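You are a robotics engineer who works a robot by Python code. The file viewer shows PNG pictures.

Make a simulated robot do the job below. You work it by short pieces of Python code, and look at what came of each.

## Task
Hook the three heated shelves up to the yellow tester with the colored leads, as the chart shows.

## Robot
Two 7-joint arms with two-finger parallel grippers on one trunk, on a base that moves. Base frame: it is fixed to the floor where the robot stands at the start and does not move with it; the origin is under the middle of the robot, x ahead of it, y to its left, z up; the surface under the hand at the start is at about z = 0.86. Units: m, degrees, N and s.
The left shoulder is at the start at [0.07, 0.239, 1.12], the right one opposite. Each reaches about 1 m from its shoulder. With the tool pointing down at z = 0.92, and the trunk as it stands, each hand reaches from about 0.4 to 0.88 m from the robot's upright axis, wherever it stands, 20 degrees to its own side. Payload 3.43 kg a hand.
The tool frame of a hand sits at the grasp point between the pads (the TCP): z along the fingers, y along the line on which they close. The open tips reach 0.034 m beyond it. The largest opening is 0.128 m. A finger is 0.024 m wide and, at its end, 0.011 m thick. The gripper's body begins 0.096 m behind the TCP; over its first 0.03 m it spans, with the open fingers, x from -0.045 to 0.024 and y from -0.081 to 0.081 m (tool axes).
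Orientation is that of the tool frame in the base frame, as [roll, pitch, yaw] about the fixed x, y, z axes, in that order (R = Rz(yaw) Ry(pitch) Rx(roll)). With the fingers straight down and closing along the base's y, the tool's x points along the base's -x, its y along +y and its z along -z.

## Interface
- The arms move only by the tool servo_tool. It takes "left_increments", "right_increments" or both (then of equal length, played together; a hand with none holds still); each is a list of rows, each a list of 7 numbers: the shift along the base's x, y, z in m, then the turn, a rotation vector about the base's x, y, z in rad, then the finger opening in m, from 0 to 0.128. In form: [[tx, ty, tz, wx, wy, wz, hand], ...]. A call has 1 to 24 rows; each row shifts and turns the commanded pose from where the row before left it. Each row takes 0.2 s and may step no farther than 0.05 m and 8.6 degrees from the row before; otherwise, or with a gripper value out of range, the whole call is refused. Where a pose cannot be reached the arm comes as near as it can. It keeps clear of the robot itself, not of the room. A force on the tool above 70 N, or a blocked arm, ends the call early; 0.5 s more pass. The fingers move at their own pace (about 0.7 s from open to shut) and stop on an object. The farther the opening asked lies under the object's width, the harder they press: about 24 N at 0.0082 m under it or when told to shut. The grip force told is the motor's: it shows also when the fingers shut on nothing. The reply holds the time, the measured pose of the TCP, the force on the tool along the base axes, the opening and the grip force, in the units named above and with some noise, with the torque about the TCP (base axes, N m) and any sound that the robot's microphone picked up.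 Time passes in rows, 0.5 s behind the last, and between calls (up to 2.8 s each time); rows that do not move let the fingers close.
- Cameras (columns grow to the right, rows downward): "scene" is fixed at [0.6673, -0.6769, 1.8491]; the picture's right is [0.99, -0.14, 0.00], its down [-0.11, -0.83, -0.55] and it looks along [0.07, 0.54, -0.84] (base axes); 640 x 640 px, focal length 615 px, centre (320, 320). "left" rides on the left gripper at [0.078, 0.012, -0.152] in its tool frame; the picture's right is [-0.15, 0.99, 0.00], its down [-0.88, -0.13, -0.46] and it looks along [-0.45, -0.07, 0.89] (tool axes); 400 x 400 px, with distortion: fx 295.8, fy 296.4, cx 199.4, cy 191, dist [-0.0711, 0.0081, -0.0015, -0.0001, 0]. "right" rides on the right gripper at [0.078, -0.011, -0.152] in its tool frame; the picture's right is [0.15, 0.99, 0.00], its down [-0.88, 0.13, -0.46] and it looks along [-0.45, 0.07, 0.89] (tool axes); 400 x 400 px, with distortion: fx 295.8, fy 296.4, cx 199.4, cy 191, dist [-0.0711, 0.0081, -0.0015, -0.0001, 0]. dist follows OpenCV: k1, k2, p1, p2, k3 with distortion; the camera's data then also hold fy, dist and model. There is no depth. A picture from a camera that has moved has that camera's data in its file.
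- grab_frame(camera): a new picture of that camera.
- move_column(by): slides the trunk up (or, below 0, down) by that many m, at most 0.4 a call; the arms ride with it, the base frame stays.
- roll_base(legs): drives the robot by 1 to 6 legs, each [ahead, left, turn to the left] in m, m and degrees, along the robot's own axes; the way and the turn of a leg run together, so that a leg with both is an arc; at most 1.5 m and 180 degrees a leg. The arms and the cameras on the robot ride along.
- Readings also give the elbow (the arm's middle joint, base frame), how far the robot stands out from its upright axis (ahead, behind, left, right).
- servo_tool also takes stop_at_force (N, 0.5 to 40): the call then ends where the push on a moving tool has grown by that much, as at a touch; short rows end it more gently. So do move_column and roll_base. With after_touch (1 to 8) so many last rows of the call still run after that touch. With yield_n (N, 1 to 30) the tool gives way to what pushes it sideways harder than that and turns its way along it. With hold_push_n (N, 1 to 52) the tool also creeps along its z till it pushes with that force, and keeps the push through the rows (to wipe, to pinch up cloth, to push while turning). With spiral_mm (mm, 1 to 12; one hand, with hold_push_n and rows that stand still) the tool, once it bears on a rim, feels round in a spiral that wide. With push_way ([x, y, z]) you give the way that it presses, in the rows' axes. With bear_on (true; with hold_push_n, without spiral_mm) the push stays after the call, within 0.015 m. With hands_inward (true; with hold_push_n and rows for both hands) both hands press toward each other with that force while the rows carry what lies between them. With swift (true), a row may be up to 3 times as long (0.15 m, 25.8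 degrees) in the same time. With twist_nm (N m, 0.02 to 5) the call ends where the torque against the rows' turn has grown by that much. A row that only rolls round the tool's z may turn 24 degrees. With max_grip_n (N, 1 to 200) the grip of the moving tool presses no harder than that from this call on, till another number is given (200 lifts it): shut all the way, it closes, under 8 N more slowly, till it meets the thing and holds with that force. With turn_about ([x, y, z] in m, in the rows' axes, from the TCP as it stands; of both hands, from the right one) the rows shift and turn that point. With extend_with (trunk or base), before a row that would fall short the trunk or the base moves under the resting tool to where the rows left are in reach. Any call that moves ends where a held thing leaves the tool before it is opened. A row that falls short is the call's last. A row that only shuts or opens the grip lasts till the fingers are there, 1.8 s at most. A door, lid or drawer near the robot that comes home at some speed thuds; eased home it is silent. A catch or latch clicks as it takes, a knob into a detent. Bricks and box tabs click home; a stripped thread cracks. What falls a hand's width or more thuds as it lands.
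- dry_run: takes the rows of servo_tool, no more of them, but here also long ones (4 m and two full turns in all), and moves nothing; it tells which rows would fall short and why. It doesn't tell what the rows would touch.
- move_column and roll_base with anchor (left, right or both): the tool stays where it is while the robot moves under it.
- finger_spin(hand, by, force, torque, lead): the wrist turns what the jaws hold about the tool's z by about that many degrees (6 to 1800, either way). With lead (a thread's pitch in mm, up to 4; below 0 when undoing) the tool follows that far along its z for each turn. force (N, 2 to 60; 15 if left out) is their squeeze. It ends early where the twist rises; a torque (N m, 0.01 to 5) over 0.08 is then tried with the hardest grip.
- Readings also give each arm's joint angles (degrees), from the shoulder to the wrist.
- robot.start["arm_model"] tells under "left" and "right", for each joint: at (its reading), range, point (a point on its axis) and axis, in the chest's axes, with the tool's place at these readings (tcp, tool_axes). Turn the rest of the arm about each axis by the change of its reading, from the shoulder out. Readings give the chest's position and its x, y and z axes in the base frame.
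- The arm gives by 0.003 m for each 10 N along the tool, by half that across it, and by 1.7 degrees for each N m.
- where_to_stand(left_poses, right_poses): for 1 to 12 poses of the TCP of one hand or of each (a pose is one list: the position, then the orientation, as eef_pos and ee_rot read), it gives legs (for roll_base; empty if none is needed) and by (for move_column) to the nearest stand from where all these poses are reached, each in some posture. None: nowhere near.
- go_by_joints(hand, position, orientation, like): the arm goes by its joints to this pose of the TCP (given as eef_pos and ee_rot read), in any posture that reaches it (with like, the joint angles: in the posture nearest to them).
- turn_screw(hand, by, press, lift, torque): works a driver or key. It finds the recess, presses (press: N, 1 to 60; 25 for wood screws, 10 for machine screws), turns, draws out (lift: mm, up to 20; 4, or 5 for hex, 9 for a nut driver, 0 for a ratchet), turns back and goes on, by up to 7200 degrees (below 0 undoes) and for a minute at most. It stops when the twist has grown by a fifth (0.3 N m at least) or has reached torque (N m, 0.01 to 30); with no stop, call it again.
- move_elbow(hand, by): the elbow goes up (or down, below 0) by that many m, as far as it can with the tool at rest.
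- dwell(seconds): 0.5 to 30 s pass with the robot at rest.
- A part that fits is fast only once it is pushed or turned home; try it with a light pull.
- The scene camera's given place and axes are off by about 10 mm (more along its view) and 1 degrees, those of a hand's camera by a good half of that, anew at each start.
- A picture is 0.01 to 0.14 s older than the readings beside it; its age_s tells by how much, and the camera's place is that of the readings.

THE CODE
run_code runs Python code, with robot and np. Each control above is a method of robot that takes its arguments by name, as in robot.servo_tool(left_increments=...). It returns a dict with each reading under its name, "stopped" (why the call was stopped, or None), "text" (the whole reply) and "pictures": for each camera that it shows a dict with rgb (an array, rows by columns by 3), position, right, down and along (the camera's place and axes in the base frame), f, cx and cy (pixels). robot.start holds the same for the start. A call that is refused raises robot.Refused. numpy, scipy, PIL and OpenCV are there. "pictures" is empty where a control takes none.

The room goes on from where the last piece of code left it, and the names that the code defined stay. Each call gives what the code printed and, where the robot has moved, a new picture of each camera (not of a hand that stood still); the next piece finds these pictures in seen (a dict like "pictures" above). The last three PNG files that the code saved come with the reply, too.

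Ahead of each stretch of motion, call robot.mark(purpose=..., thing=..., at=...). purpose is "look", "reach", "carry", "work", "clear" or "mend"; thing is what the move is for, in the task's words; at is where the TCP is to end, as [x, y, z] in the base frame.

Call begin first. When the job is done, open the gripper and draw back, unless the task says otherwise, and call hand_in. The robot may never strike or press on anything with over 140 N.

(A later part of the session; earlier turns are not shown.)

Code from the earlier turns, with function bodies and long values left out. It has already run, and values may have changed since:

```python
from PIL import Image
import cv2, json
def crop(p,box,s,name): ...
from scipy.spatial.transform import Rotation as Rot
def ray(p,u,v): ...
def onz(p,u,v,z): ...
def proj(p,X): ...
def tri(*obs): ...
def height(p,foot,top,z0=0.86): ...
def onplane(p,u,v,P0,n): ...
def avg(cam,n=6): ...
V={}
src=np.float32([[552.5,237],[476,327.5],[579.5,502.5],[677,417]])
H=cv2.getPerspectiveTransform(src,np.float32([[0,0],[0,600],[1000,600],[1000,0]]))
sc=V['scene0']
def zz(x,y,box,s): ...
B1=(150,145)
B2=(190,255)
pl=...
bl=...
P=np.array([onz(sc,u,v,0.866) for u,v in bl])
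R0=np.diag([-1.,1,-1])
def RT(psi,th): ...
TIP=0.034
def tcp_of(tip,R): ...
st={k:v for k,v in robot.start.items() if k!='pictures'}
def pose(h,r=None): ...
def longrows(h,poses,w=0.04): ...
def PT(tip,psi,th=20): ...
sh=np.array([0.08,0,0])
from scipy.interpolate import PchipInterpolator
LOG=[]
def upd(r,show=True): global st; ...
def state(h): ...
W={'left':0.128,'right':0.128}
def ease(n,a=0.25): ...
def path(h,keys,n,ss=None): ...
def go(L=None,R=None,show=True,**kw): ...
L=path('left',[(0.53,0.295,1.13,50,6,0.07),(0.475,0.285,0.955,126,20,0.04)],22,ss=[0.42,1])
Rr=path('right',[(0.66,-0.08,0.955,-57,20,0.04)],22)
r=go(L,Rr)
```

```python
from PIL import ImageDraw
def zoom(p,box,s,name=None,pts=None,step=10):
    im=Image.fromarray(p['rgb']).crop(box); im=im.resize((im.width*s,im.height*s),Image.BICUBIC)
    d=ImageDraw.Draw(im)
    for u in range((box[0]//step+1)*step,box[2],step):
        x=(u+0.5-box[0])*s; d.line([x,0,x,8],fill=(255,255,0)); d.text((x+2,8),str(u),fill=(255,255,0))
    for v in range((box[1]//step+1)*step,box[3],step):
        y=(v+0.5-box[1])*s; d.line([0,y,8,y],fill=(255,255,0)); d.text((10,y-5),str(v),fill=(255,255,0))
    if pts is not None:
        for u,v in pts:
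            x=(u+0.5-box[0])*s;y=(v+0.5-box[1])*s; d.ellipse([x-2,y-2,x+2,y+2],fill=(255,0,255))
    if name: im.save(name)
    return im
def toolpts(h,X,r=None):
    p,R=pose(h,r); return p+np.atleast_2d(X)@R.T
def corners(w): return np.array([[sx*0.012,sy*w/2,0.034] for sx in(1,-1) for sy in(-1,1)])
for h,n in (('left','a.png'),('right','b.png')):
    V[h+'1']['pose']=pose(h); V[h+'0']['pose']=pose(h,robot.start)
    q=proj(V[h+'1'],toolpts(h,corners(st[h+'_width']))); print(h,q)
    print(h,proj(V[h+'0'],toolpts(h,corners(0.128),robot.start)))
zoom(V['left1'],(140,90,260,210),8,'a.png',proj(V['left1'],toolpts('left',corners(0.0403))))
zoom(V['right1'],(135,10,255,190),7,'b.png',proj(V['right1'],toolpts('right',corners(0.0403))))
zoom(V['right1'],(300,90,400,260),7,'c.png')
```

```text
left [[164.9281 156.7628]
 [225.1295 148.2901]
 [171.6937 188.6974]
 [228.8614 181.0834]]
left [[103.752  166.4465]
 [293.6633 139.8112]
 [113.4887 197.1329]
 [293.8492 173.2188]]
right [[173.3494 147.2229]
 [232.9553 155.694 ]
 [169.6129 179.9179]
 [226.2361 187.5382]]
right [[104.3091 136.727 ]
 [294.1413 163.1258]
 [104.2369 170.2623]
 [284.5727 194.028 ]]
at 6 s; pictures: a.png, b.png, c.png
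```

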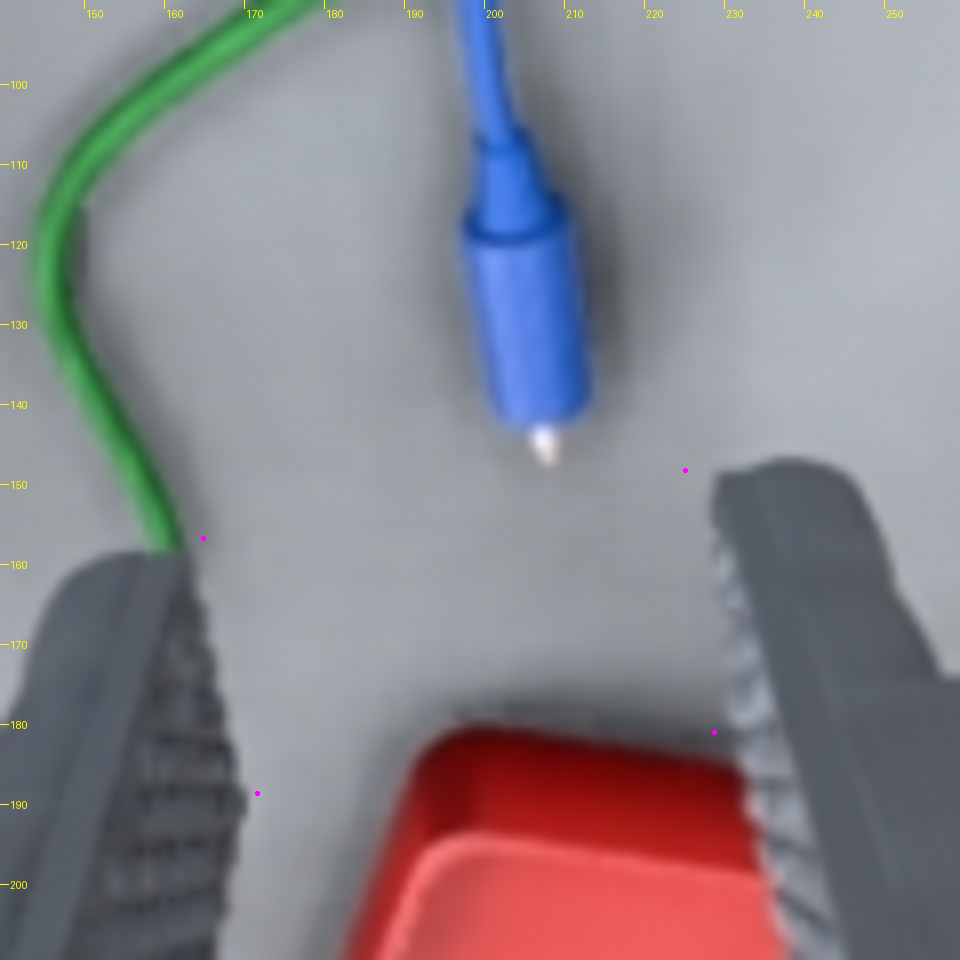

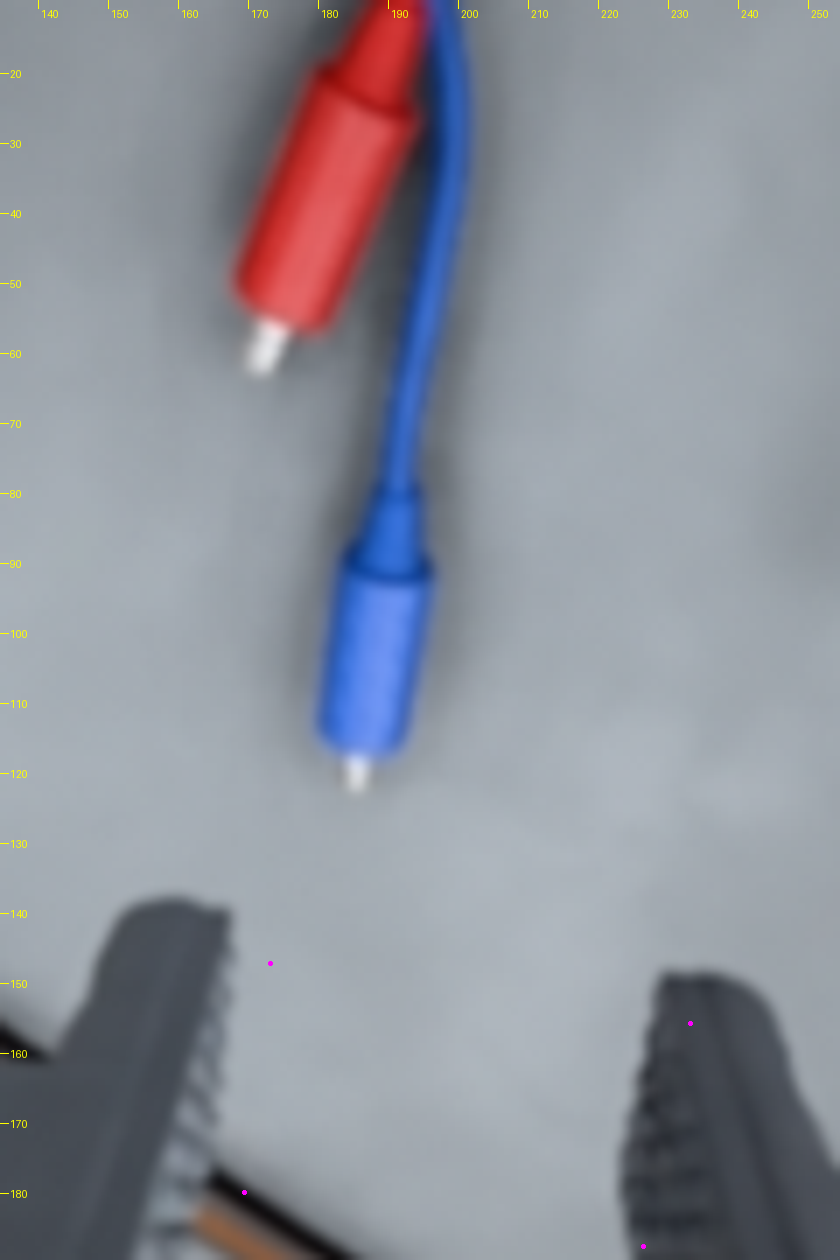

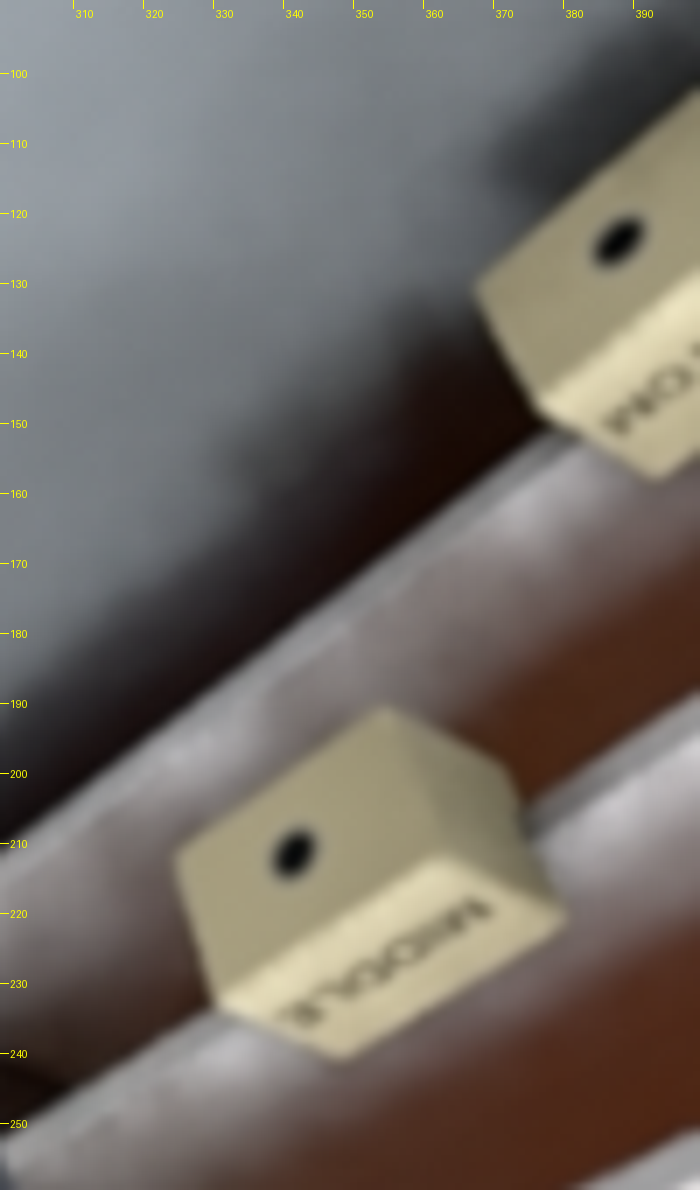

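```python
def sheet(items,name,cols=3):
    ims=[zoom(p,b,s,step=5) for p,b,s in items]; w=max(i.width for i in ims);h=max(i.height for i in ims)
    o=Image.new('RGB',(w*cols,h*((len(ims)+cols-1)//cols)))
    for k,i in enumerate(ims): o.paste(i,((k%cols)*w,(k//cols)*h))
    o.save(name)
def bx(u,v,r=20): return (int(u-r),int(v-r),int(u+r),int(v+r))
sheet([(V['right0'],bx(100,147,24),8),(V['right0'],bx(293,173,24),8),(V['left0'],bx(98,184,24),8),(V['left0'],bx(303,155,24),8),(V['right0'],bx(228,205,24),8),(V['right0'],bx(172,165,24),8),(V['right0'],bx(165,235,24),8),(V['right1'],bx(35,98,24),8),(V['right1'],bx(190,198,24),8)],'a.png')
sheet([(V['scene0'],bx(222,403,16),12),(V['scene0'],bx(337,395,16),12),(V['scene0'],bx(343,283,16),12),(V['scene0'],bx(358,296,16),12),(V['scene0'],bx(374,307,16),12),(V['left0'],bx(255,16,16),12),(V['left1'],bx(112,175,16),12),(V['scene0'],bx(255,215,16),12),(V['left0'],bx(155,122,16),12)],'b.png')
```

```text
at 6 s; pictures: a.png, b.png
```

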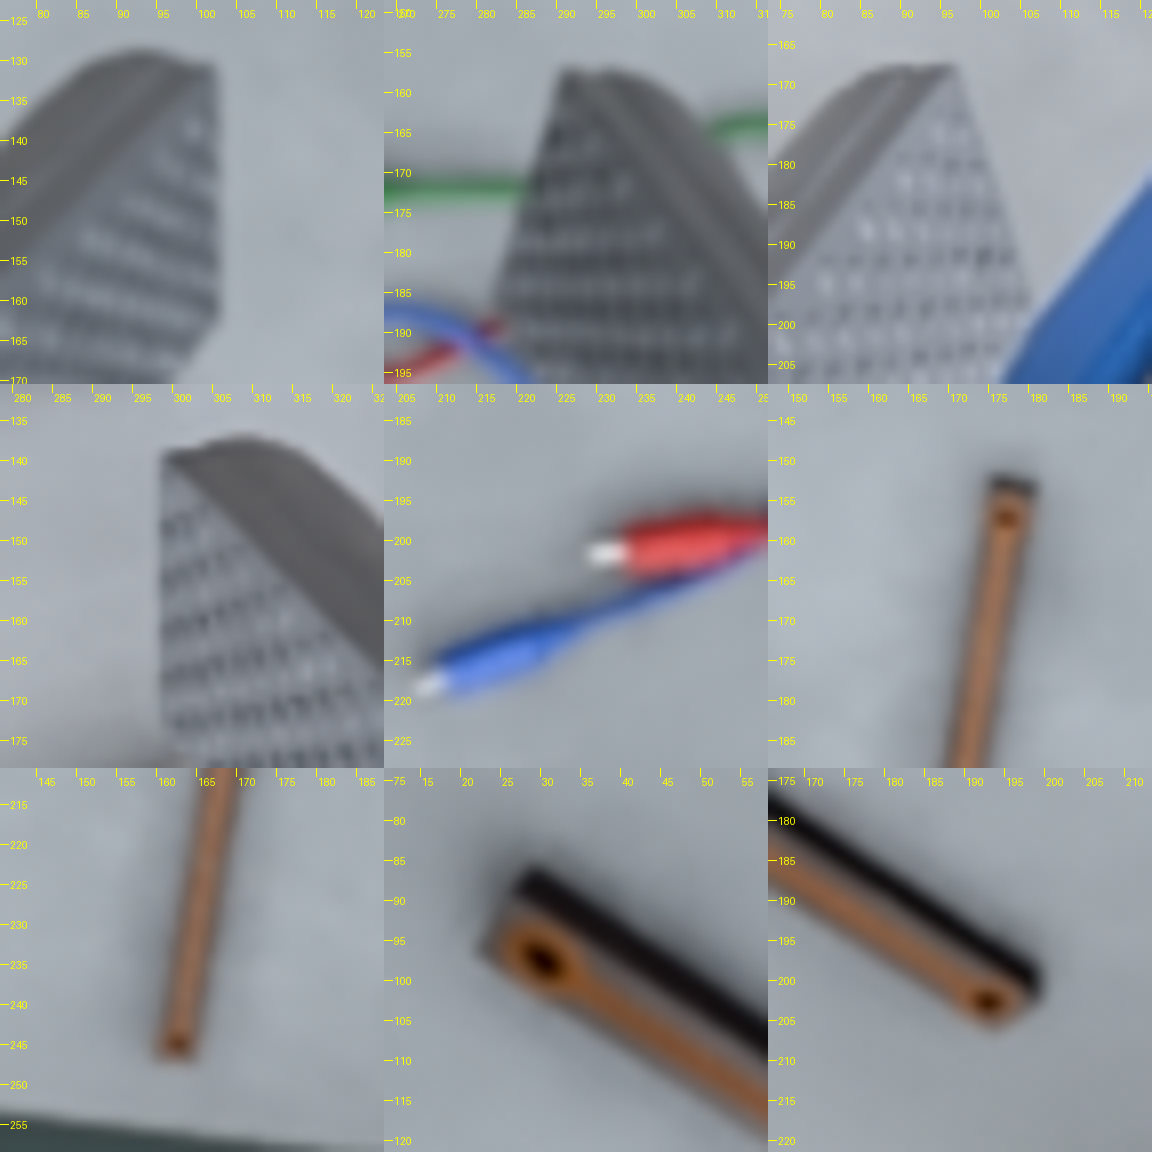

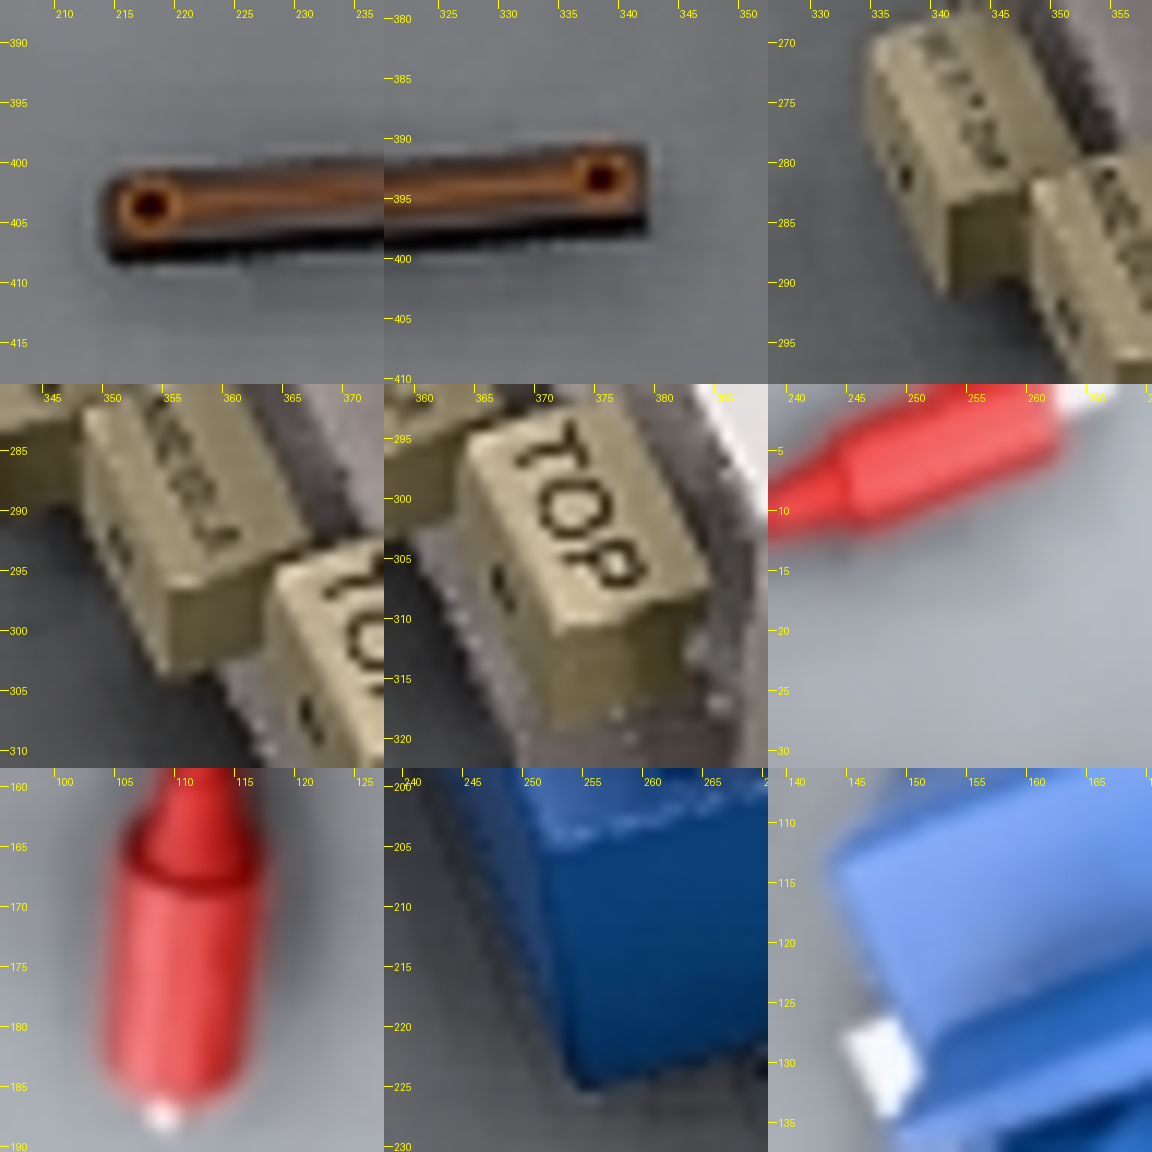

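```python
from scipy.optimize import least_squares
OBS=[] # (view, point, u, v, sigma)
def add(view,d,s=0.6):
    for k,uv in d.items():
        OBS[:]=[o for o in OBS if not(o[0]==view and o[1]==k)]
        OBS.append((view,k,uv[0],uv[1],uv[2] if len(uv)>2 else s))
V['left0']['w']=0.128;V['right0']['w']=0.128;V['left1']['w']=0.0403;V['right1']['w']=0.0401
add('right0',{'F+-':(102.6,130.5),'F++':(290.4,157),'F--':(103,162,1),'F-+':(282,186.5,1.5),'stripA':(177.2,157.2,.3),'stripB':(162.6,244.9,.3),'bRtip':(207.5,218.7),'rRtip':(229,201.5)})
add('left0',{'F+-':(97.3,167.5),'F++':(297.6,139),'F--':(106.5,197.5,1.5),'F-+':(297.5,172,1.5),'rLrear':(244.5,7.5,1),'rLtip':(267.3,0,1)})
add('left1',{'F+-':(162.8,158.5),'F++':(228.6,148.6),'F--':(170.3,189.5,1.5),'bLtip':(208,147),'bLrear':(203.8,116.3),'rLrear':(111.7,165.5),'rLtip':(109,188)})
add('right1',{'F+-':(167.7,139.3),'F++':(228.7,148.3),'F-+':(223,178.5,1.5),'stripA':(30.3,97.6,.3),'stripB':(193,202.7,.3),'BOT':(388,124,.3),'MID':(341.6,211.6,.3),'mTR':(330.3,233.3),'mTL':(363,212),'mBR':(324.5,212.3),'bTR':(376.3,148.2),'bBR':(367.3,130.6),'bRtip':(185.4,122),'bRrear':(190.2,89.5),'rRtip':(171.5,62.3)})
add('scene0',{'stripA':(218,403.6,.3),'stripB':(338.5,393.3,.3),'BOT':(338,281.3,.4),'MID':(351.4,292.9,.4),'mTR':(355.6,296.8),'mTL':(348.5,281.7),'mBR':(355,304),'bTR':(341.6,283.3),'bBR':(341.3,291),'bRtip':(285.9,355.9),'rRtip':(259.5,341.4),'bLtip':(161.2,198.2),'rLrear':(195.9,172.8,1),'rLtip':(192.3,163.4),'bLrear':(169.8,206,1),'bRrear':(275,344.7,1)})
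ZREL={k:(0.0058,0.001) for k in('bRtip','bLtip','rLtip','bLrear','bRrear','rLrear')}
ZREL['rRtip']=(0.005,0.002)
CAMS=['scene','left','right']; CAL={c:np.zeros(6) for c in CAMS}; PTS={}; G=np.array([0.86,0.012,0,0.034]); VC={}
ZT=[0.86,0.005]
def corr(p,c,e=None):
    M=np.array([p['right'],p['down'],p['along']]).T; U,_,Vt=np.linalg.svd(M); M=U@Vt
    q=dict(p); pos=np.array(p['position'])+M@c[:3]; M2=M@Rot.from_rotvec(c[3:]).as_matrix()
    if e is not None:
        pos=pos+e[:3]; M2=Rot.from_rotvec(e[3:]).as_matrix()@M2
    q['position']=pos;q['right'],q['down'],q['along']=M2.T; return q
def C(v,own=True): 
    p=V[v] if isinstance(v,str) else v
    return corr(p,CAL[p['cam']],VC.get(v) if (own and isinstance(v,str)) else None)
EXTRA=[]
def BA(verbose=True):
    global G
    names=sorted({o[1] for o in OBS if not o[1].startswith('F')}); views=sorted({o[0] for o in OBS if V[o[0]]['cam']!='scene'})
    for n in names:
        if n not in PTS:
            ob=[(C(o[0]),o[2],o[3]) for o in OBS if o[1]==n]
            PTS[n]=tri(*ob)[0] if len(ob)>1 else onz(*ob[0],0.866)
    x0=np.r_[np.concatenate([CAL[c] for c in CAMS]),G,np.concatenate([VC.get(v,np.zeros(6)) for v in views]),np.concatenate([PTS[n] for n in names])]
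    byv={}
    for o in OBS: byv.setdefault(o[0],[]).append(o)
    def un(x):
        cal={c:x[6*i:6*i+6] for i,c in enumerate(CAMS)}; g=x[18:22]; k=22
        vc={v:x[k+6*i:k+6*i+6] for i,v in enumerate(views)}; k+=6*len(views)
        return cal,g,vc,{n:x[k+3*i:k+3*i+3] for i,n in enumerate(names)}
    def f(x,det=False):
        cal,g,vc,pts=un(x); res=[];D=[]
        for v,os in byv.items():
            p=V[v]; cam=p['cam']; S_=[o for o in os if not o[1].startswith('F')]; F_=[o for o in os if o[1].startswith('F')]
            if S_:
                e=proj(corr(p,cal[cam],vc.get(v)),np.array([pts[o[1]] for o in S_]))-np.array([o[2:4] for o in S_]); res+=list((e/np.array([[o[4]] for o in S_])).ravel()); D+=[(v,o[1],x_) for o,x_ in zip(S_,e)]
            if F_:
                X=np.array([[(1 if o[1][1]=='+' else -1)*g[1],(1 if o[1][2]=='+' else -1)*(p['w']/2+g[2]),g[3]] for o in F_]); X=p['pose'][0]+X@p['pose'][1].T
                e=proj(corr(p,cal[cam]),X)-np.array([o[2:4] for o in F_]); res+=list((e/np.array([[o[4]] for o in F_])).ravel()); D+=[(v,o[1],x_) for o,x_ in zip(F_,e)]
        if det: return D
        res+=list(cal['scene']/np.r_[.01,.01,.015,[.0175]*3])
        for c in('left','right'): res+=list(cal[c]/np.r_[.005,.005,.007,[.01]*3])
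        res+=list((g-np.array([ZT[0],0.012,0,0.034]))/np.array([ZT[1],0.0005,0.0007,0.0007]))
        for v in views: res+=list(vc[v]/np.r_[[.0004]*3,[.0015]*3])
        for n,(z,s) in ZREL.items():
            if n in pts: res.append((pts[n][2]-g[0]-z)/s)
        for e in EXTRA: res+=list(e(pts,g))
        return np.array(res)
    s=least_squares(f,x0,x_scale=0.001,loss='soft_l1',f_scale=2)
    cal,G,vc,pts=un(s.x); CAL.update(cal);VC.update(vc);PTS.update(pts)
    cov=np.linalg.pinv(s.jac.T@s.jac); sd=un(np.sqrt(np.diag(cov)))
    print('cost',round(s.cost,1),'n',len(s.fun)-len(s.x),'G',G,sd[1])
    for c in CAMS: print(c,cal[c][:3]*1000,np.degrees(cal[c][3:]))
    for n in names:
        if verbose is True or (verbose and n in verbose): print(n,pts[n],(sd[3][n]*1000).round(1))
    for v,n,e in f(s.x,True):
        if np.linalg.norm(e)>1.2: print('  res',v,n,e.round(1))
BA()
for k in('bL','bR'):
    d=PTS[k+'tip']-PTS[k+'rear']; print(k,np.linalg.norm(d),np.degrees(np.arctan2(d[1],d[0])))
```

```text
cost 24.7 n 63 G [0.8595 0.0115 0.0008 0.0341] [0.0019 0.0002 0.0003 0.0007]
scene [-3.1148 -0.0241 -0.9451] [-0.1841 -0.6098  0.3043]
left [-1.2878  0.2556  8.1826] [0.3567 0.4361 0.061 ]
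right [ 1.8291  4.5373 -4.4169] [-0.3206  0.1596 -0.0922]
BOT [0.7829 0.023  0.894 ] [1.5 1.2 2.1]
MID [ 0.7962 -0.0437  0.9439] [1.5 1.1 1.8]
bBR [0.7866 0.0061 0.8833] [1.6 1.2 2.3]
bLrear [0.4546 0.2961 0.8653] [1.2 1.3 2.1]
bLtip [0.4342 0.325  0.8653] [1.3 1.5 2.1]
bRrear [ 0.6476 -0.0829  0.8649] [1.  1.3 2.1]
bRtip [ 0.6659 -0.1121  0.8656] [1.  1.3 1.9]
bTR [0.7864 0.0056 0.9084] [1.7 1.2 2.2]
mBR [ 0.8005 -0.0605  0.9325] [1.6 1.3 2. ]
mTL [ 0.7935 -0.0264  0.9558] [1.7 1.2 1.9]
mTR [ 0.8008 -0.061   0.956 ] [1.7 1.3 1.9]
rLrear [0.513  0.3893 0.8653] [1.1 1.7 2.1]
rLtip [0.5064 0.4233 0.8652] [1.2 1.9 2.1]
rRtip [ 0.6198 -0.0743  0.8648] [0.9 1.2 2.1]
stripA [ 0.5375 -0.1912  0.8666] [1.  1.4 1.6]
stripB [ 0.75   -0.2004  0.8651] [1.1 1.5 2. ]
  res right0 F-- [-1.2 -0.4]
  res right0 F-+ [-1.3 -0.7]
  res left0 F-- [1.8 1. ]
  res left0 F-+ [0.8 1. ]
  res left1 F++ [-1.4 -0.2]
  res left1 F-- [-1.3  0.1]
  res right1 F+- [1.6 0.9]
  res right1 F++ [1.1 0.7]
bL 0.035398619729327147 125.19759854611904
bR 0.034539825425050415 -57.90872547007567
at 6 s; pictures: none, as the robot has not moved
```

```python
def fdir(psi): return np.array([np.cos(np.radians(psi)),np.sin(np.radians(psi)),0])
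def snap(tag,cams=('scene','left','right'),n=6):
    for c in cams:
        V[c+tag]=avg(c,n)
        if c!='scene': V[c+tag]['pose']=pose(c); V[c+tag]['w']=st[c+'_width']
def lst(x): return [float(a) for a in x]
gL=PTS['bLrear']+0.0103*fdir(125.2); gR=PTS['bRrear']+0.0103*fdir(-57.9)
L=path('left',[(gL[0],gL[1],0.886,125.2,20,0.03)],7); Rr=path('right',[(gR[0],gR[1],0.886,-57.9,20,0.03)],7)
robot.mark(purpose='reach',thing='blue lead, both plugs',at=lst(PT((gR[0],gR[1],0.865),-57.9)[0]))
go(L,Rr); print(state('left'),state('right'),gL,gR)
snap('2')
zoom(V['left2'],(150,90,250,200),9,'a.png',proj(C('left2'),[PTS['bLrear'],PTS['bLtip']]),5)
zoom(V['right2'],(150,80,250,190),9,'b.png',proj(C('right2'),[PTS['bRrear'],PTS['bRtip']]),5)
```

```text
left max step 0.0146 0.1
right max step 0.0134 0.1
time_s: 8.0
left_eef_pos: [0.4557, 0.2949, 0.9175]
left_ee_rot: [179.9, 20.2, -54.4]
left_contact_force: [-0.9, -0.2, 0.4]
left_ft_torque: [0.01, 0.0, -0.02]
left_width: 0.0304
left_gripper_force: 0.0
left_joint angles: [118.6, 43.7, -124.0, 123.2, -73.7, 87.6, 15.8]
left_elbow: [0.3656, 0.5164, 1.2593]
right_eef_pos: [0.6464, -0.0807, 0.919]
right_ee_rot: [180.0, 19.7, 122.4]
right_contact_force: [-0.8, 0.5, -0.3]
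right_ft_torque: [-0.01, -0.01, 0.01]
right_width: 0.0314
right_gripper_force: 0.1
right_joint angles: [106.4, 15.0, -109.7, 93.8, -89.5, 87.6, -46.1]
right_elbow: [0.4792, -0.3196, 1.2279]
left joints allow a turn about the tool's z of: [190.0, -160.0]
right joints allow a turn about the tool's z of: [220.0, -120.0]
trunk travel left (down, up): [-0.6, 0.34]
robot x, y, heading: [0.0007, -0.0001, 0.1]
stands out: [0.696, 0.299, 0.6, 0.394]
chest position: [0.0047, 0.0004, 1.1193]
chest axes: [[1.0, 0.0, -0.0043], [0.0, 1.0, -0.0008], [0.0043, 0.0008, 1.0]]
[  0.4488   0.3044   0.8856 125.6345  20.2001] [  0.6525  -0.0904   0.887  -57.6     19.7   ] [0.4487 0.3045 0.8653] [ 0.653  -0.0916  0.8649]
at 8 s; pictures: scene, right, left, a.png, b.png
```

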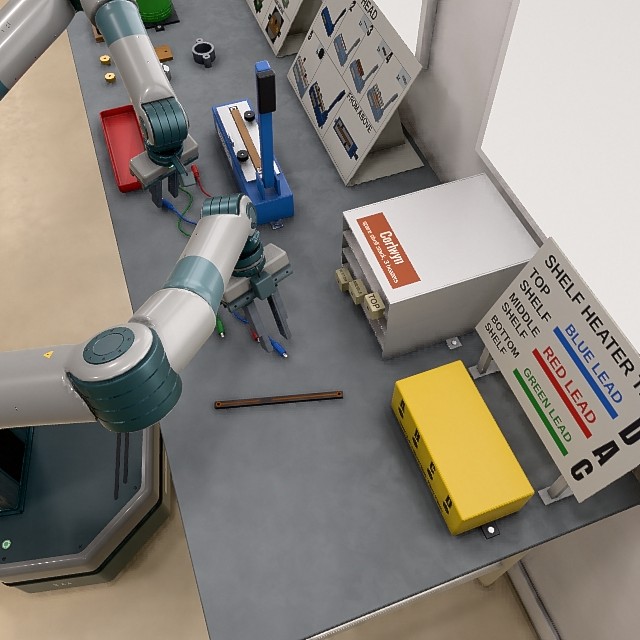

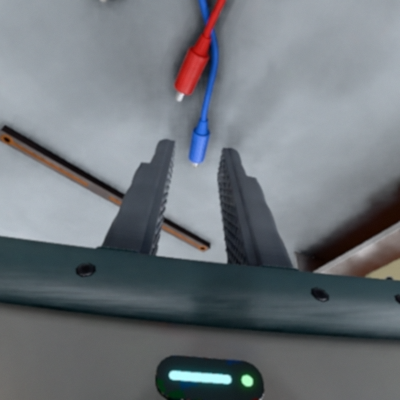

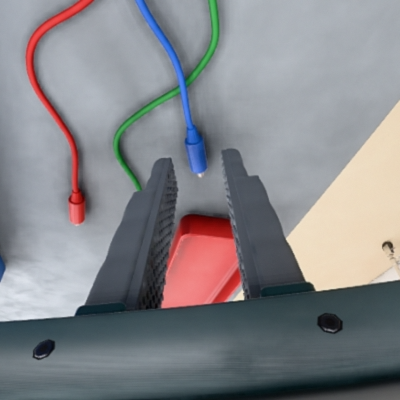

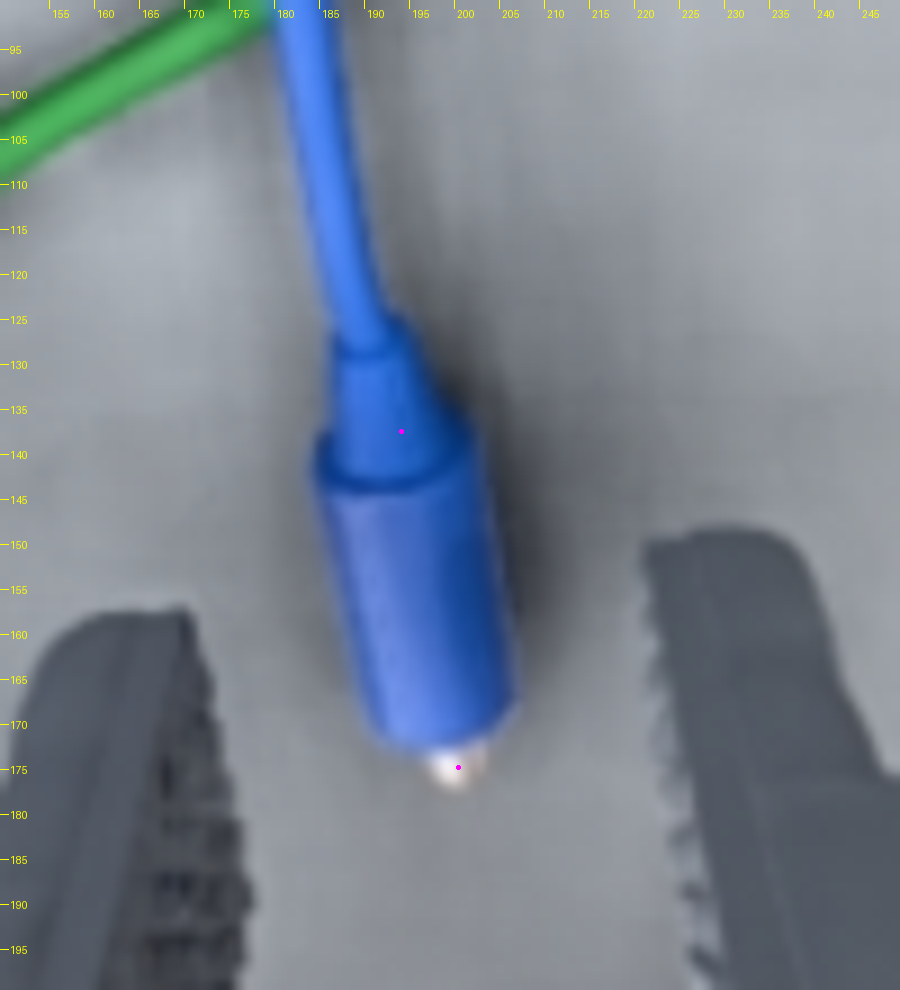

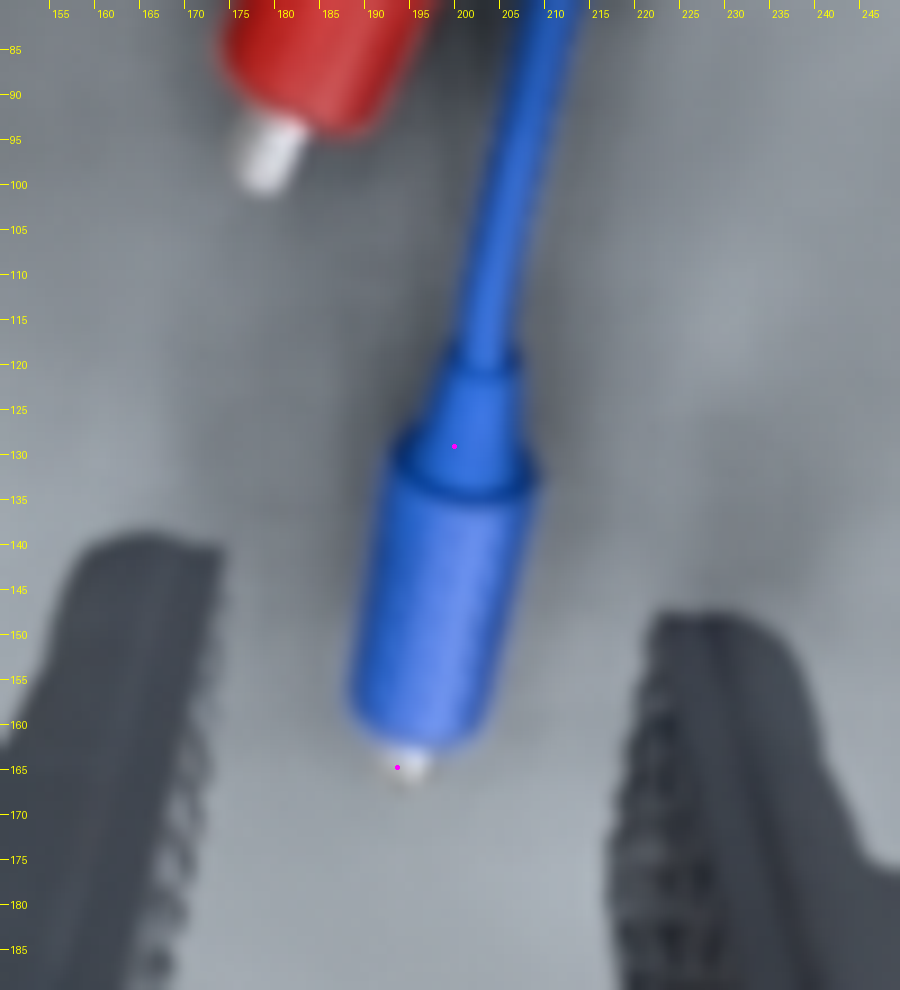

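```python
def blob(p,u,v,r=4,dark=True,ch=None):
    g=p['rgb'].astype(float).sum(2) if ch is None else p['rgb'][...,ch].astype(float)
    for it in range(4):
        u0,v0=int(round(u)),int(round(v)); a=g[v0-r:v0+r+1,u0-r:u0+r+1]; a=a if not dark else -a
        yy,xx=np.mgrid[-r:r+1,-r:r+1]; m=(xx**2+yy**2)<=r*r+1
        lo=np.percentile(a[m],35); w=np.clip(a-(lo+0.4*(a[m].max()-lo)),0,None)*m
        u=u0+(w*xx).sum()/w.sum(); v=v0+(w*yy).sum()/w.sum()
    return (round(u,2),round(v,2))
q=proj(C('right2'),[PTS['stripA'],PTS['stripB']]); print(q)
sa=blob(V['right2'],*q[0],4);sb=blob(V['right2'],*q[1],3);print(sa,sb)
add('left2',{'bLrear':(193.2,139),'bLtip':(200.3,175.5,1),'F+-':(170.6,157),'F++':(221,149.6)})
add('right2',{'bRrear':(201.2,130.8),'bRtip':(194.3,165.3,1),'rRtip':(178,99.8,1),'F+-':(174.3,140.4),'F++':(221.8,147.5),'stripA':sa,'stripB':sb})
BA(['bLrear','bLtip','bRrear','bRtip','BOT','MID'])
gL=PTS['bLrear']+0.0103*fdir(125.2); gR=PTS['bRrear']+0.0103*fdir(-57.9); print(gL,gR)
for k in('bL','bR'):
    d=PTS[k+'tip']-PTS[k+'rear']; print(k,np.linalg.norm(d),np.degrees(np.arctan2(d[1],d[0])))
```

```text
[[  4.7941 138.2026]
 [201.1687 246.623 ]]
(np.float64(6.39), np.float64(139.31)) (np.float64(202.12), np.float64(247.96))
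cost 35.8 n 85 G [0.8606 0.0114 0.0009 0.0341] [0.0016 0.0002 0.0002 0.0007]
scene [-3.6114 -1.0479 -0.0863] [-0.1696 -0.5694  0.2152]
left [-1.5311 -0.3142  7.7599] [0.2268 0.4452 0.052 ]
right [ 2.0276  3.7508 -5.2944] [-0.5138  0.1992 -0.0524]
BOT [0.7832 0.0237 0.8952] [1.4 1.1 1.9]
MID [ 0.7964 -0.0429  0.9451] [1.4 1.1 1.6]
bLrear [0.4553 0.2961 0.8666] [0.9 1.2 1.9]
bLtip [0.4348 0.3246 0.8664] [1.1 1.4 1.9]
bRrear [ 0.6482 -0.0821  0.8661] [0.8 1.1 1.8]
bRtip [ 0.6664 -0.1114  0.8667] [0.9 1.1 1.6]
  res right0 F+- [-1.2 -0.1]
  res right0 F++ [-1.5 -0.2]
  res right0 F-- [-1.6 -0.3]
  res right0 F-+ [-1.9 -0.8]
  res left0 F+- [1.4 0.6]
  res left0 F++ [1.2 1.1]
  res left0 F-- [2.  0.9]
  res left0 F-+ [1.1 1. ]
  res left1 F-- [-1.2  0.1]
  res right1 F+- [0.9 1.4]
  res right1 F++ [0.6 1.1]
  res right2 F++ [ 1.1 -0.9]
[0.4494 0.3045 0.8666] [ 0.6537 -0.0909  0.8661]
bL 0.035121734416724455 125.65949848760857
bR 0.034401617802700096 -58.113453885064374
at 8 s; pictures: none, as the robot has not moved
```

```python
def lin(d,n,w,rot=(0,0,0)): return [lst(np.r_[np.array(d)/n,np.array(rot)/n,w]) for i in range(n)]
def down(h,g,z1,z2,w):
    s=state(h); d=np.array([g[0],g[1],z1])-s[:3]
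    n=int(round((z1-z2)/0.001))
    return lin(d,3,w)+lin((0,0,z2-z1),n,w)
L=down('left',gL,0.870,0.861,0.028); Rr=down('right',gR,0.870,0.861,0.028)
r=go(L,Rr,stop_at_force=2.5); print(r['stopped'],state('left'),state('right'))
```

```text
time_s: 10.8
left_eef_pos: [0.457, 0.2954, 0.8955]
left_ee_rot: [179.8, 20.2, -54.4]
left_contact_force: [0.4, -0.1, 1.4]
left_ft_torque: [0.03, -0.03, 0.0]
left_width: 0.0284
left_gripper_force: 0.6
left_joint angles: [116.2, 43.5, -124.5, 123.0, -76.1, 86.2, 16.4]
left_elbow: [0.3758, 0.5135, 1.2465]
right_eef_pos: [0.6463, -0.0827, 0.896]
right_ee_rot: [179.7, 20.2, 122.3]
right_contact_force: [0.3, 0.1, 0.1]
right_ft_torque: [-0.04, 0.0, -0.01]
right_width: 0.0281
right_gripper_force: 0.0
right_joint angles: [104.5, 14.8, -110.7, 94.0, -91.7, 86.3, -45.0]
right_elbow: [0.4818, -0.3175, 1.2161]
left joints allow a turn about the tool's z of: [190.0, -160.0]
right joints allow a turn about the tool's z of: [220.0, -120.0]
trunk travel left (down, up): [-0.599, 0.341]
robot x, y, heading: [0.0007, -0.0001, 0.1]
stands out: [0.696, 0.299, 0.599, 0.393]
chest position: [0.0048, 0.0006, 1.1192]
chest axes: [[1.0, 0.0, -0.0044], [0.0, 1.0, -0.0009], [0.0044, 0.0009, 1.0]]
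stopped in row 11 (left hand): the force on the tool changed by as much as was asked; the commanded pose now lies on the row's line, as far along as the tool got
stopped in row 11 (left hand): the force on the tool changed by as much as was asked; the commanded pose now lies on the row's line, as far along as the tool got [  0.4501   0.3049   0.8636 125.6691  20.2002] [  0.6527  -0.0925   0.8641 -57.5964  20.2005]
at 11 s; pictures: scene, right, left
```

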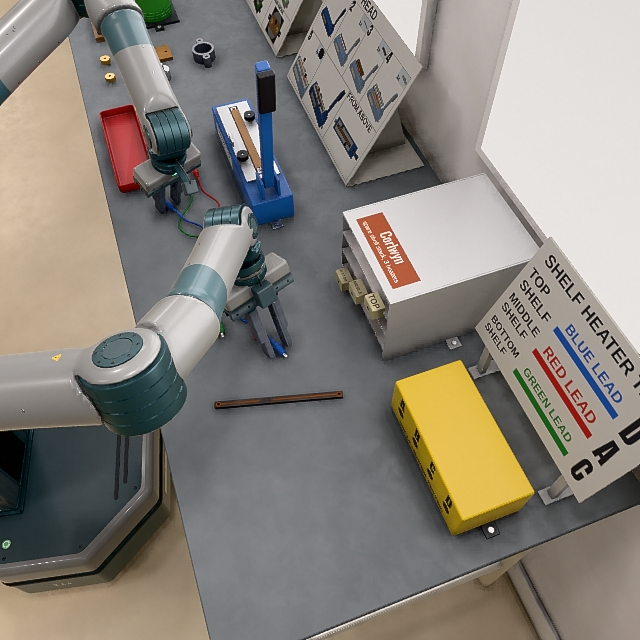

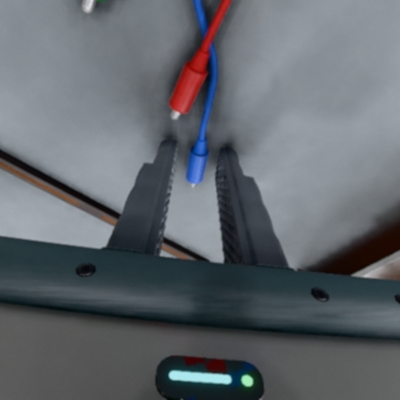

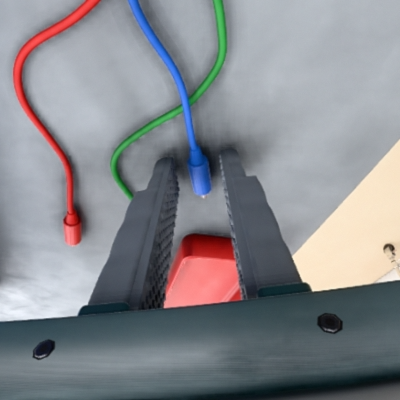

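```python
ZT[:]=[0.8598,0.0005]
snap('3',('left','right'))
def two(a,b,name):
    o=Image.new('RGB',(a.width+b.width,max(a.height,b.height)));o.paste(a,(0,0));o.paste(b,(a.width,0));o.save(name)
two(zoom(V['left3'],(160,135,235,215),8,None,proj(C('left3'),[PTS['bLrear'],PTS['bLtip']]),5),zoom(V['right3'],(160,125,235,205),8,None,proj(C('right3'),[PTS['bRrear'],PTS['bRtip']]),5),'a.png')
```

```text
at 11 s; pictures: a.png
```

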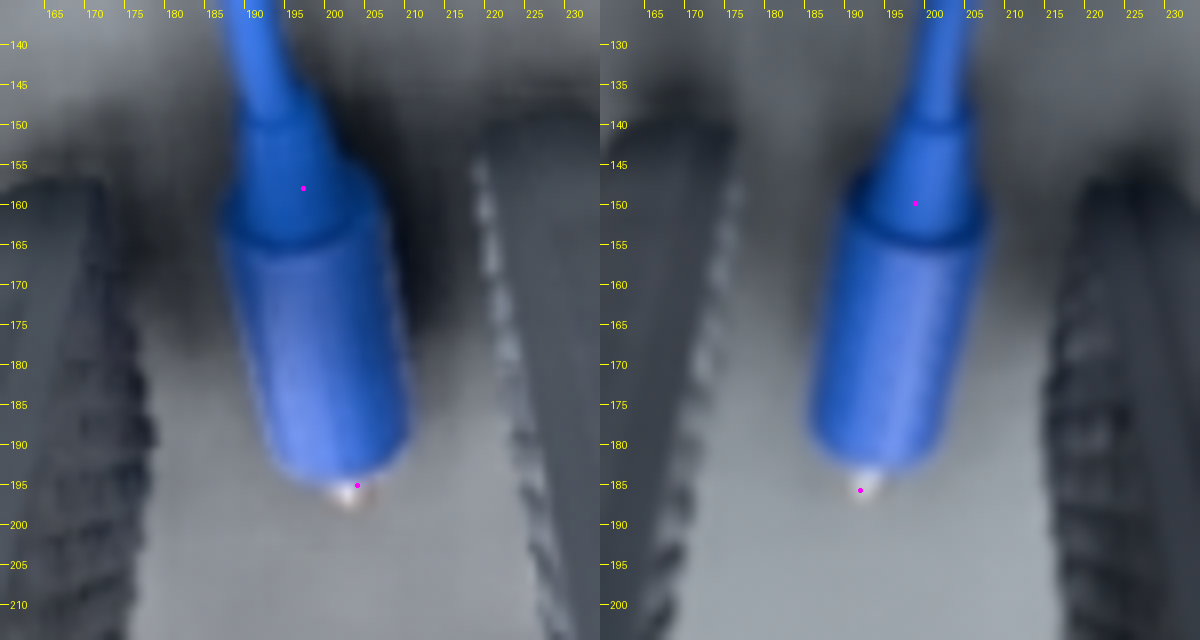

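```python
add('left3',{'bLrear':(197,160),'bLtip':(203.5,196.3,1)}); add('right3',{'bRrear':(199.3,151),'bRtip':(192.2,185.7,1)})
L=lin((0,0,0.0009),1,0.022)+lin((0,0,0),4,0.0); Rr=lin((0.0007,0.0005,0.0004),1,0.022)+lin((0,0,0),4,0.0)
r=go(L,Rr); print(state('left'),state('right'))
snap('4',('left','right'))
two(zoom(V['left4'],(160,135,235,215),8,None,None,5),zoom(V['right4'],(160,125,235,205),8,None,None,5),'a.png')
```

```text
time_s: 12.5
left_eef_pos: [0.4556, 0.2952, 0.8974]
left_ee_rot: [-179.9, 20.2, -54.3]
left_contact_force: [-0.5, 0.0, 0.6]
left_mean force: [0.15, 0.31, 0.06]
left_ft_torque: [0.0, 0.02, -0.02]
left_width: 0.0118
left_gripper_force: 23.5
left_joint angles: [116.3, 43.5, -124.5, 123.3, -76.2, 86.3, 16.8]
left_elbow: [0.3758, 0.5135, 1.2465]
right_eef_pos: [0.648, -0.0826, 0.8961]
right_ee_rot: [179.9, 20.1, 122.4]
right_contact_force: [0.4, 0.2, -0.6]
right_mean force: [-0.18, -0.13, 0.0]
right_ft_torque: [0.0, -0.03, 0.0]
right_width: 0.0118
right_gripper_force: 24.2
right_joint angles: [104.5, 14.6, -110.7, 93.6, -91.5, 86.4, -45.2]
right_elbow: [0.4793, -0.3194, 1.2131]
left joints allow a turn about the tool's z of: [190.0, -160.0]
right joints allow a turn about the tool's z of: [220.0, -120.0]
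trunk travel left (down, up): [-0.599, 0.341]
robot x, y, heading: [0.0007, -0.0001, 0.1]
stands out: [0.697, 0.299, 0.599, 0.392]
chest position: [0.0048, 0.0005, 1.1193]
chest axes: [[1.0, 0.0, -0.0044], [0.0, 1.0, -0.0009], [0.0044, 0.0009, 1.0]]
[  0.4488   0.3048   0.8655 125.6655  20.2001] [  0.6543  -0.0924   0.8642 -57.5656  20.1001]
at 13 s; pictures: scene, right, left, a.png
```

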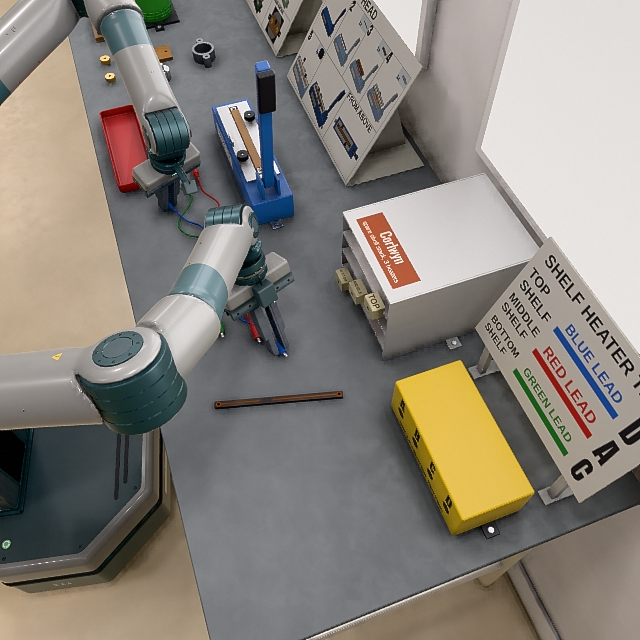

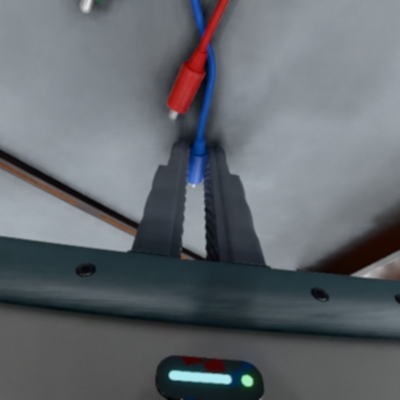

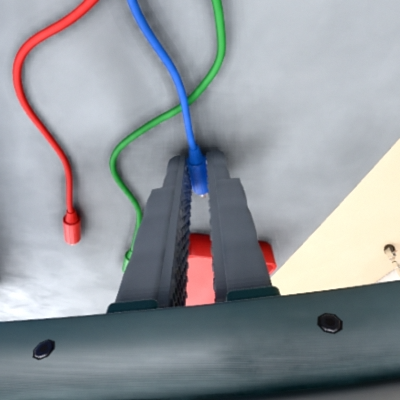

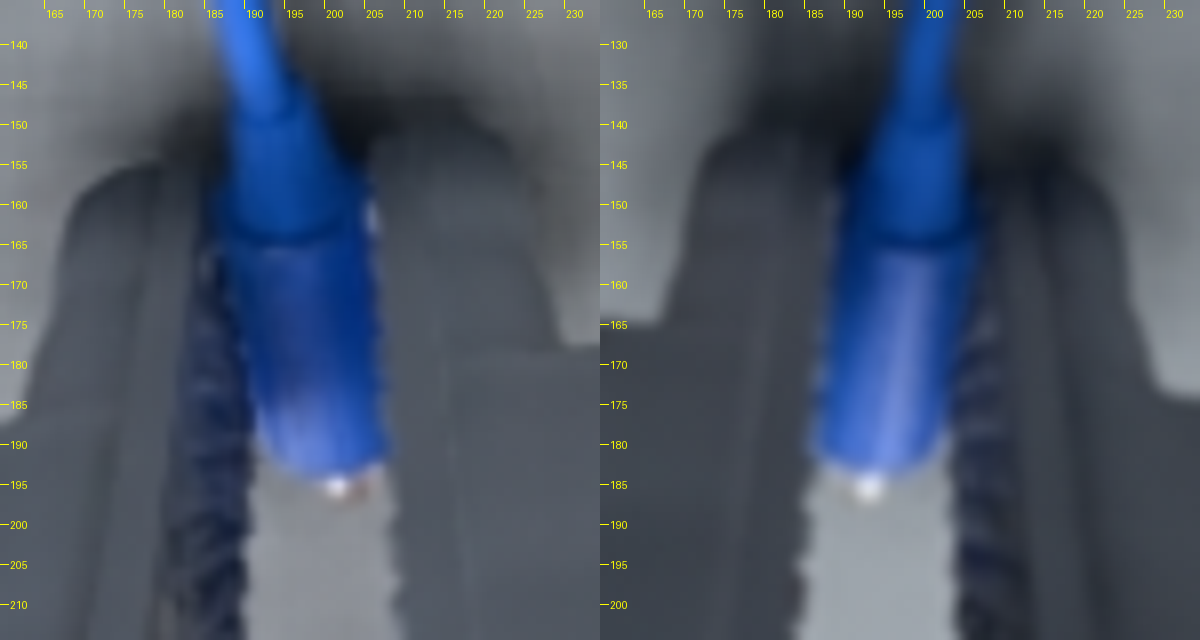

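```python
BA(['bLrear','bLtip','bRrear','bRtip','BOT','MID'])
print('handle',tri((C('scene0'),265,68),(C('left0'),75,300)))
def totool(h,X,r=None):
    p,R=pose(h,r); return (np.array(X)-p)@R
for h,k in(('left','bL'),('right','bR')): print(h,totool(h,PTS[k+'rear']),totool(h,PTS[k+'tip']))
L=path('left',[(0.46,0.29,0.92,120,20,0),(0.505,0.21,1.02,85,20,0)],12,ss=[0.35,1])
Rr=path('right',[(0.658,-0.10,0.878,-57,20,0),(0.685,-0.175,0.895,-48,20,0)],12,ss=[0.3,1])
print(robot.dry_run(left_increments=L,right_increments=Rr)['text'])
robot.mark(purpose='carry',thing='blue lead',at=lst(PT((0.505,0.21,1.02),85)[0]))
go(L,Rr); print(state('left'),state('right'))
snap('5')
crop(V['scene5'],(130,130,350,430),4,'a.png')
```

```text
cost 38.1 n 93 G [0.86   0.0114 0.0009 0.0344] [0.0005 0.0002 0.0002 0.0007]
scene [-1.9816 -0.1833 -0.4551] [-0.1485 -0.6335  0.2376]
left [-1.6109 -0.5216  8.1955] [0.2167 0.4654 0.0846]
right [ 2.1514  3.4765 -4.8515] [-0.5437  0.1642 -0.0452]
BOT [0.7835 0.0234 0.8948] [1.3 1.  1.5]
MID [ 0.7968 -0.0432  0.9446] [1.3 0.9 1.3]
bLrear [0.455  0.2968 0.8661] [0.7 0.9 1.1]
bLtip [0.4346 0.3253 0.8658] [0.8 1.1 1.1]
bRrear [ 0.6486 -0.0825  0.8657] [0.7 0.8 1. ]
bRtip [ 0.6666 -0.1117  0.866 ] [0.7 0.9 0.9]
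  res right0 F+- [-1.3 -0.1]
  res right0 F++ [-1.5 -0.2]
  res right0 F-- [-1.6 -0.2]
  res right0 F-+ [-1.8 -0.8]
  res left0 F+- [1.4 0.7]
  res left0 F++ [1.2 1. ]
  res left0 F-- [2.  1.1]
  res left0 F-+ [1.2 1.1]
  res left1 F-- [-1.2  0.2]
  res right1 F+- [0.9 1.4]
  res right1 F++ [0.6 1.1]
  res right2 F++ [ 1.  -0.9]
handle (array([0.686 , 0.2147, 1.235 ]), [0.0022, 0.0022])
left [ 0.0093 -0.0004  0.0299] [-0.0235 -0.0005  0.0424]
right [0.0102 0.0005 0.0287] [-0.0221  0.0001  0.0401]
left max step 0.0246 7.1
right max step 0.0158 1.8
every row is in reach
time_s: 16.5
left_eef_pos: [0.5058, 0.1993, 1.0496]
left_ee_rot: [-179.8, 20.1, -95.0]
left_contact_force: [0.6, 0.0, 0.0]
left_ft_torque: [0.0, -0.02, -0.02]
left_width: 0.0118
left_gripper_force: 24.0
left_joint angles: [125.7, 31.1, -110.1, 116.5, -69.2, 96.4, -17.8]
left_elbow: [0.3874, 0.4363, 1.3337]
right_eef_pos: [0.6775, -0.1642, 0.9278]
right_ee_rot: [-179.7, 19.8, 131.6]
right_contact_force: [-1.4, -0.5, -0.8]
right_ft_torque: [0.01, -0.01, -0.01]
right_width: 0.0118
right_gripper_force: 23.6
right_joint angles: [107.1, 24.9, -110.4, 95.4, -93.6, 84.8, -62.6]
right_elbow: [0.457, -0.3936, 1.2249]
left joints allow a turn about the tool's z of: [160.0, -210.0]
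right joints allow a turn about the tool's z of: [230.0, -100.0]
trunk travel left (down, up): [-0.599, 0.341]
robot x, y, heading: [0.0007, -0.0001, 0.1]
stands out: [0.72, 0.299, 0.512, 0.471]
chest position: [0.0041, -0.0, 1.1181]
chest axes: [[1.0, 0.0, -0.0044], [0.0, 1.0, -0.0002], [0.0044, 0.0002, 1.0]]
[ 0.5069  0.2109  1.0177 84.9313 20.1002] [  0.685   -0.1729   0.8958 -48.5016  19.8005]
at 16 s; pictures: scene, right, left, a.png
```

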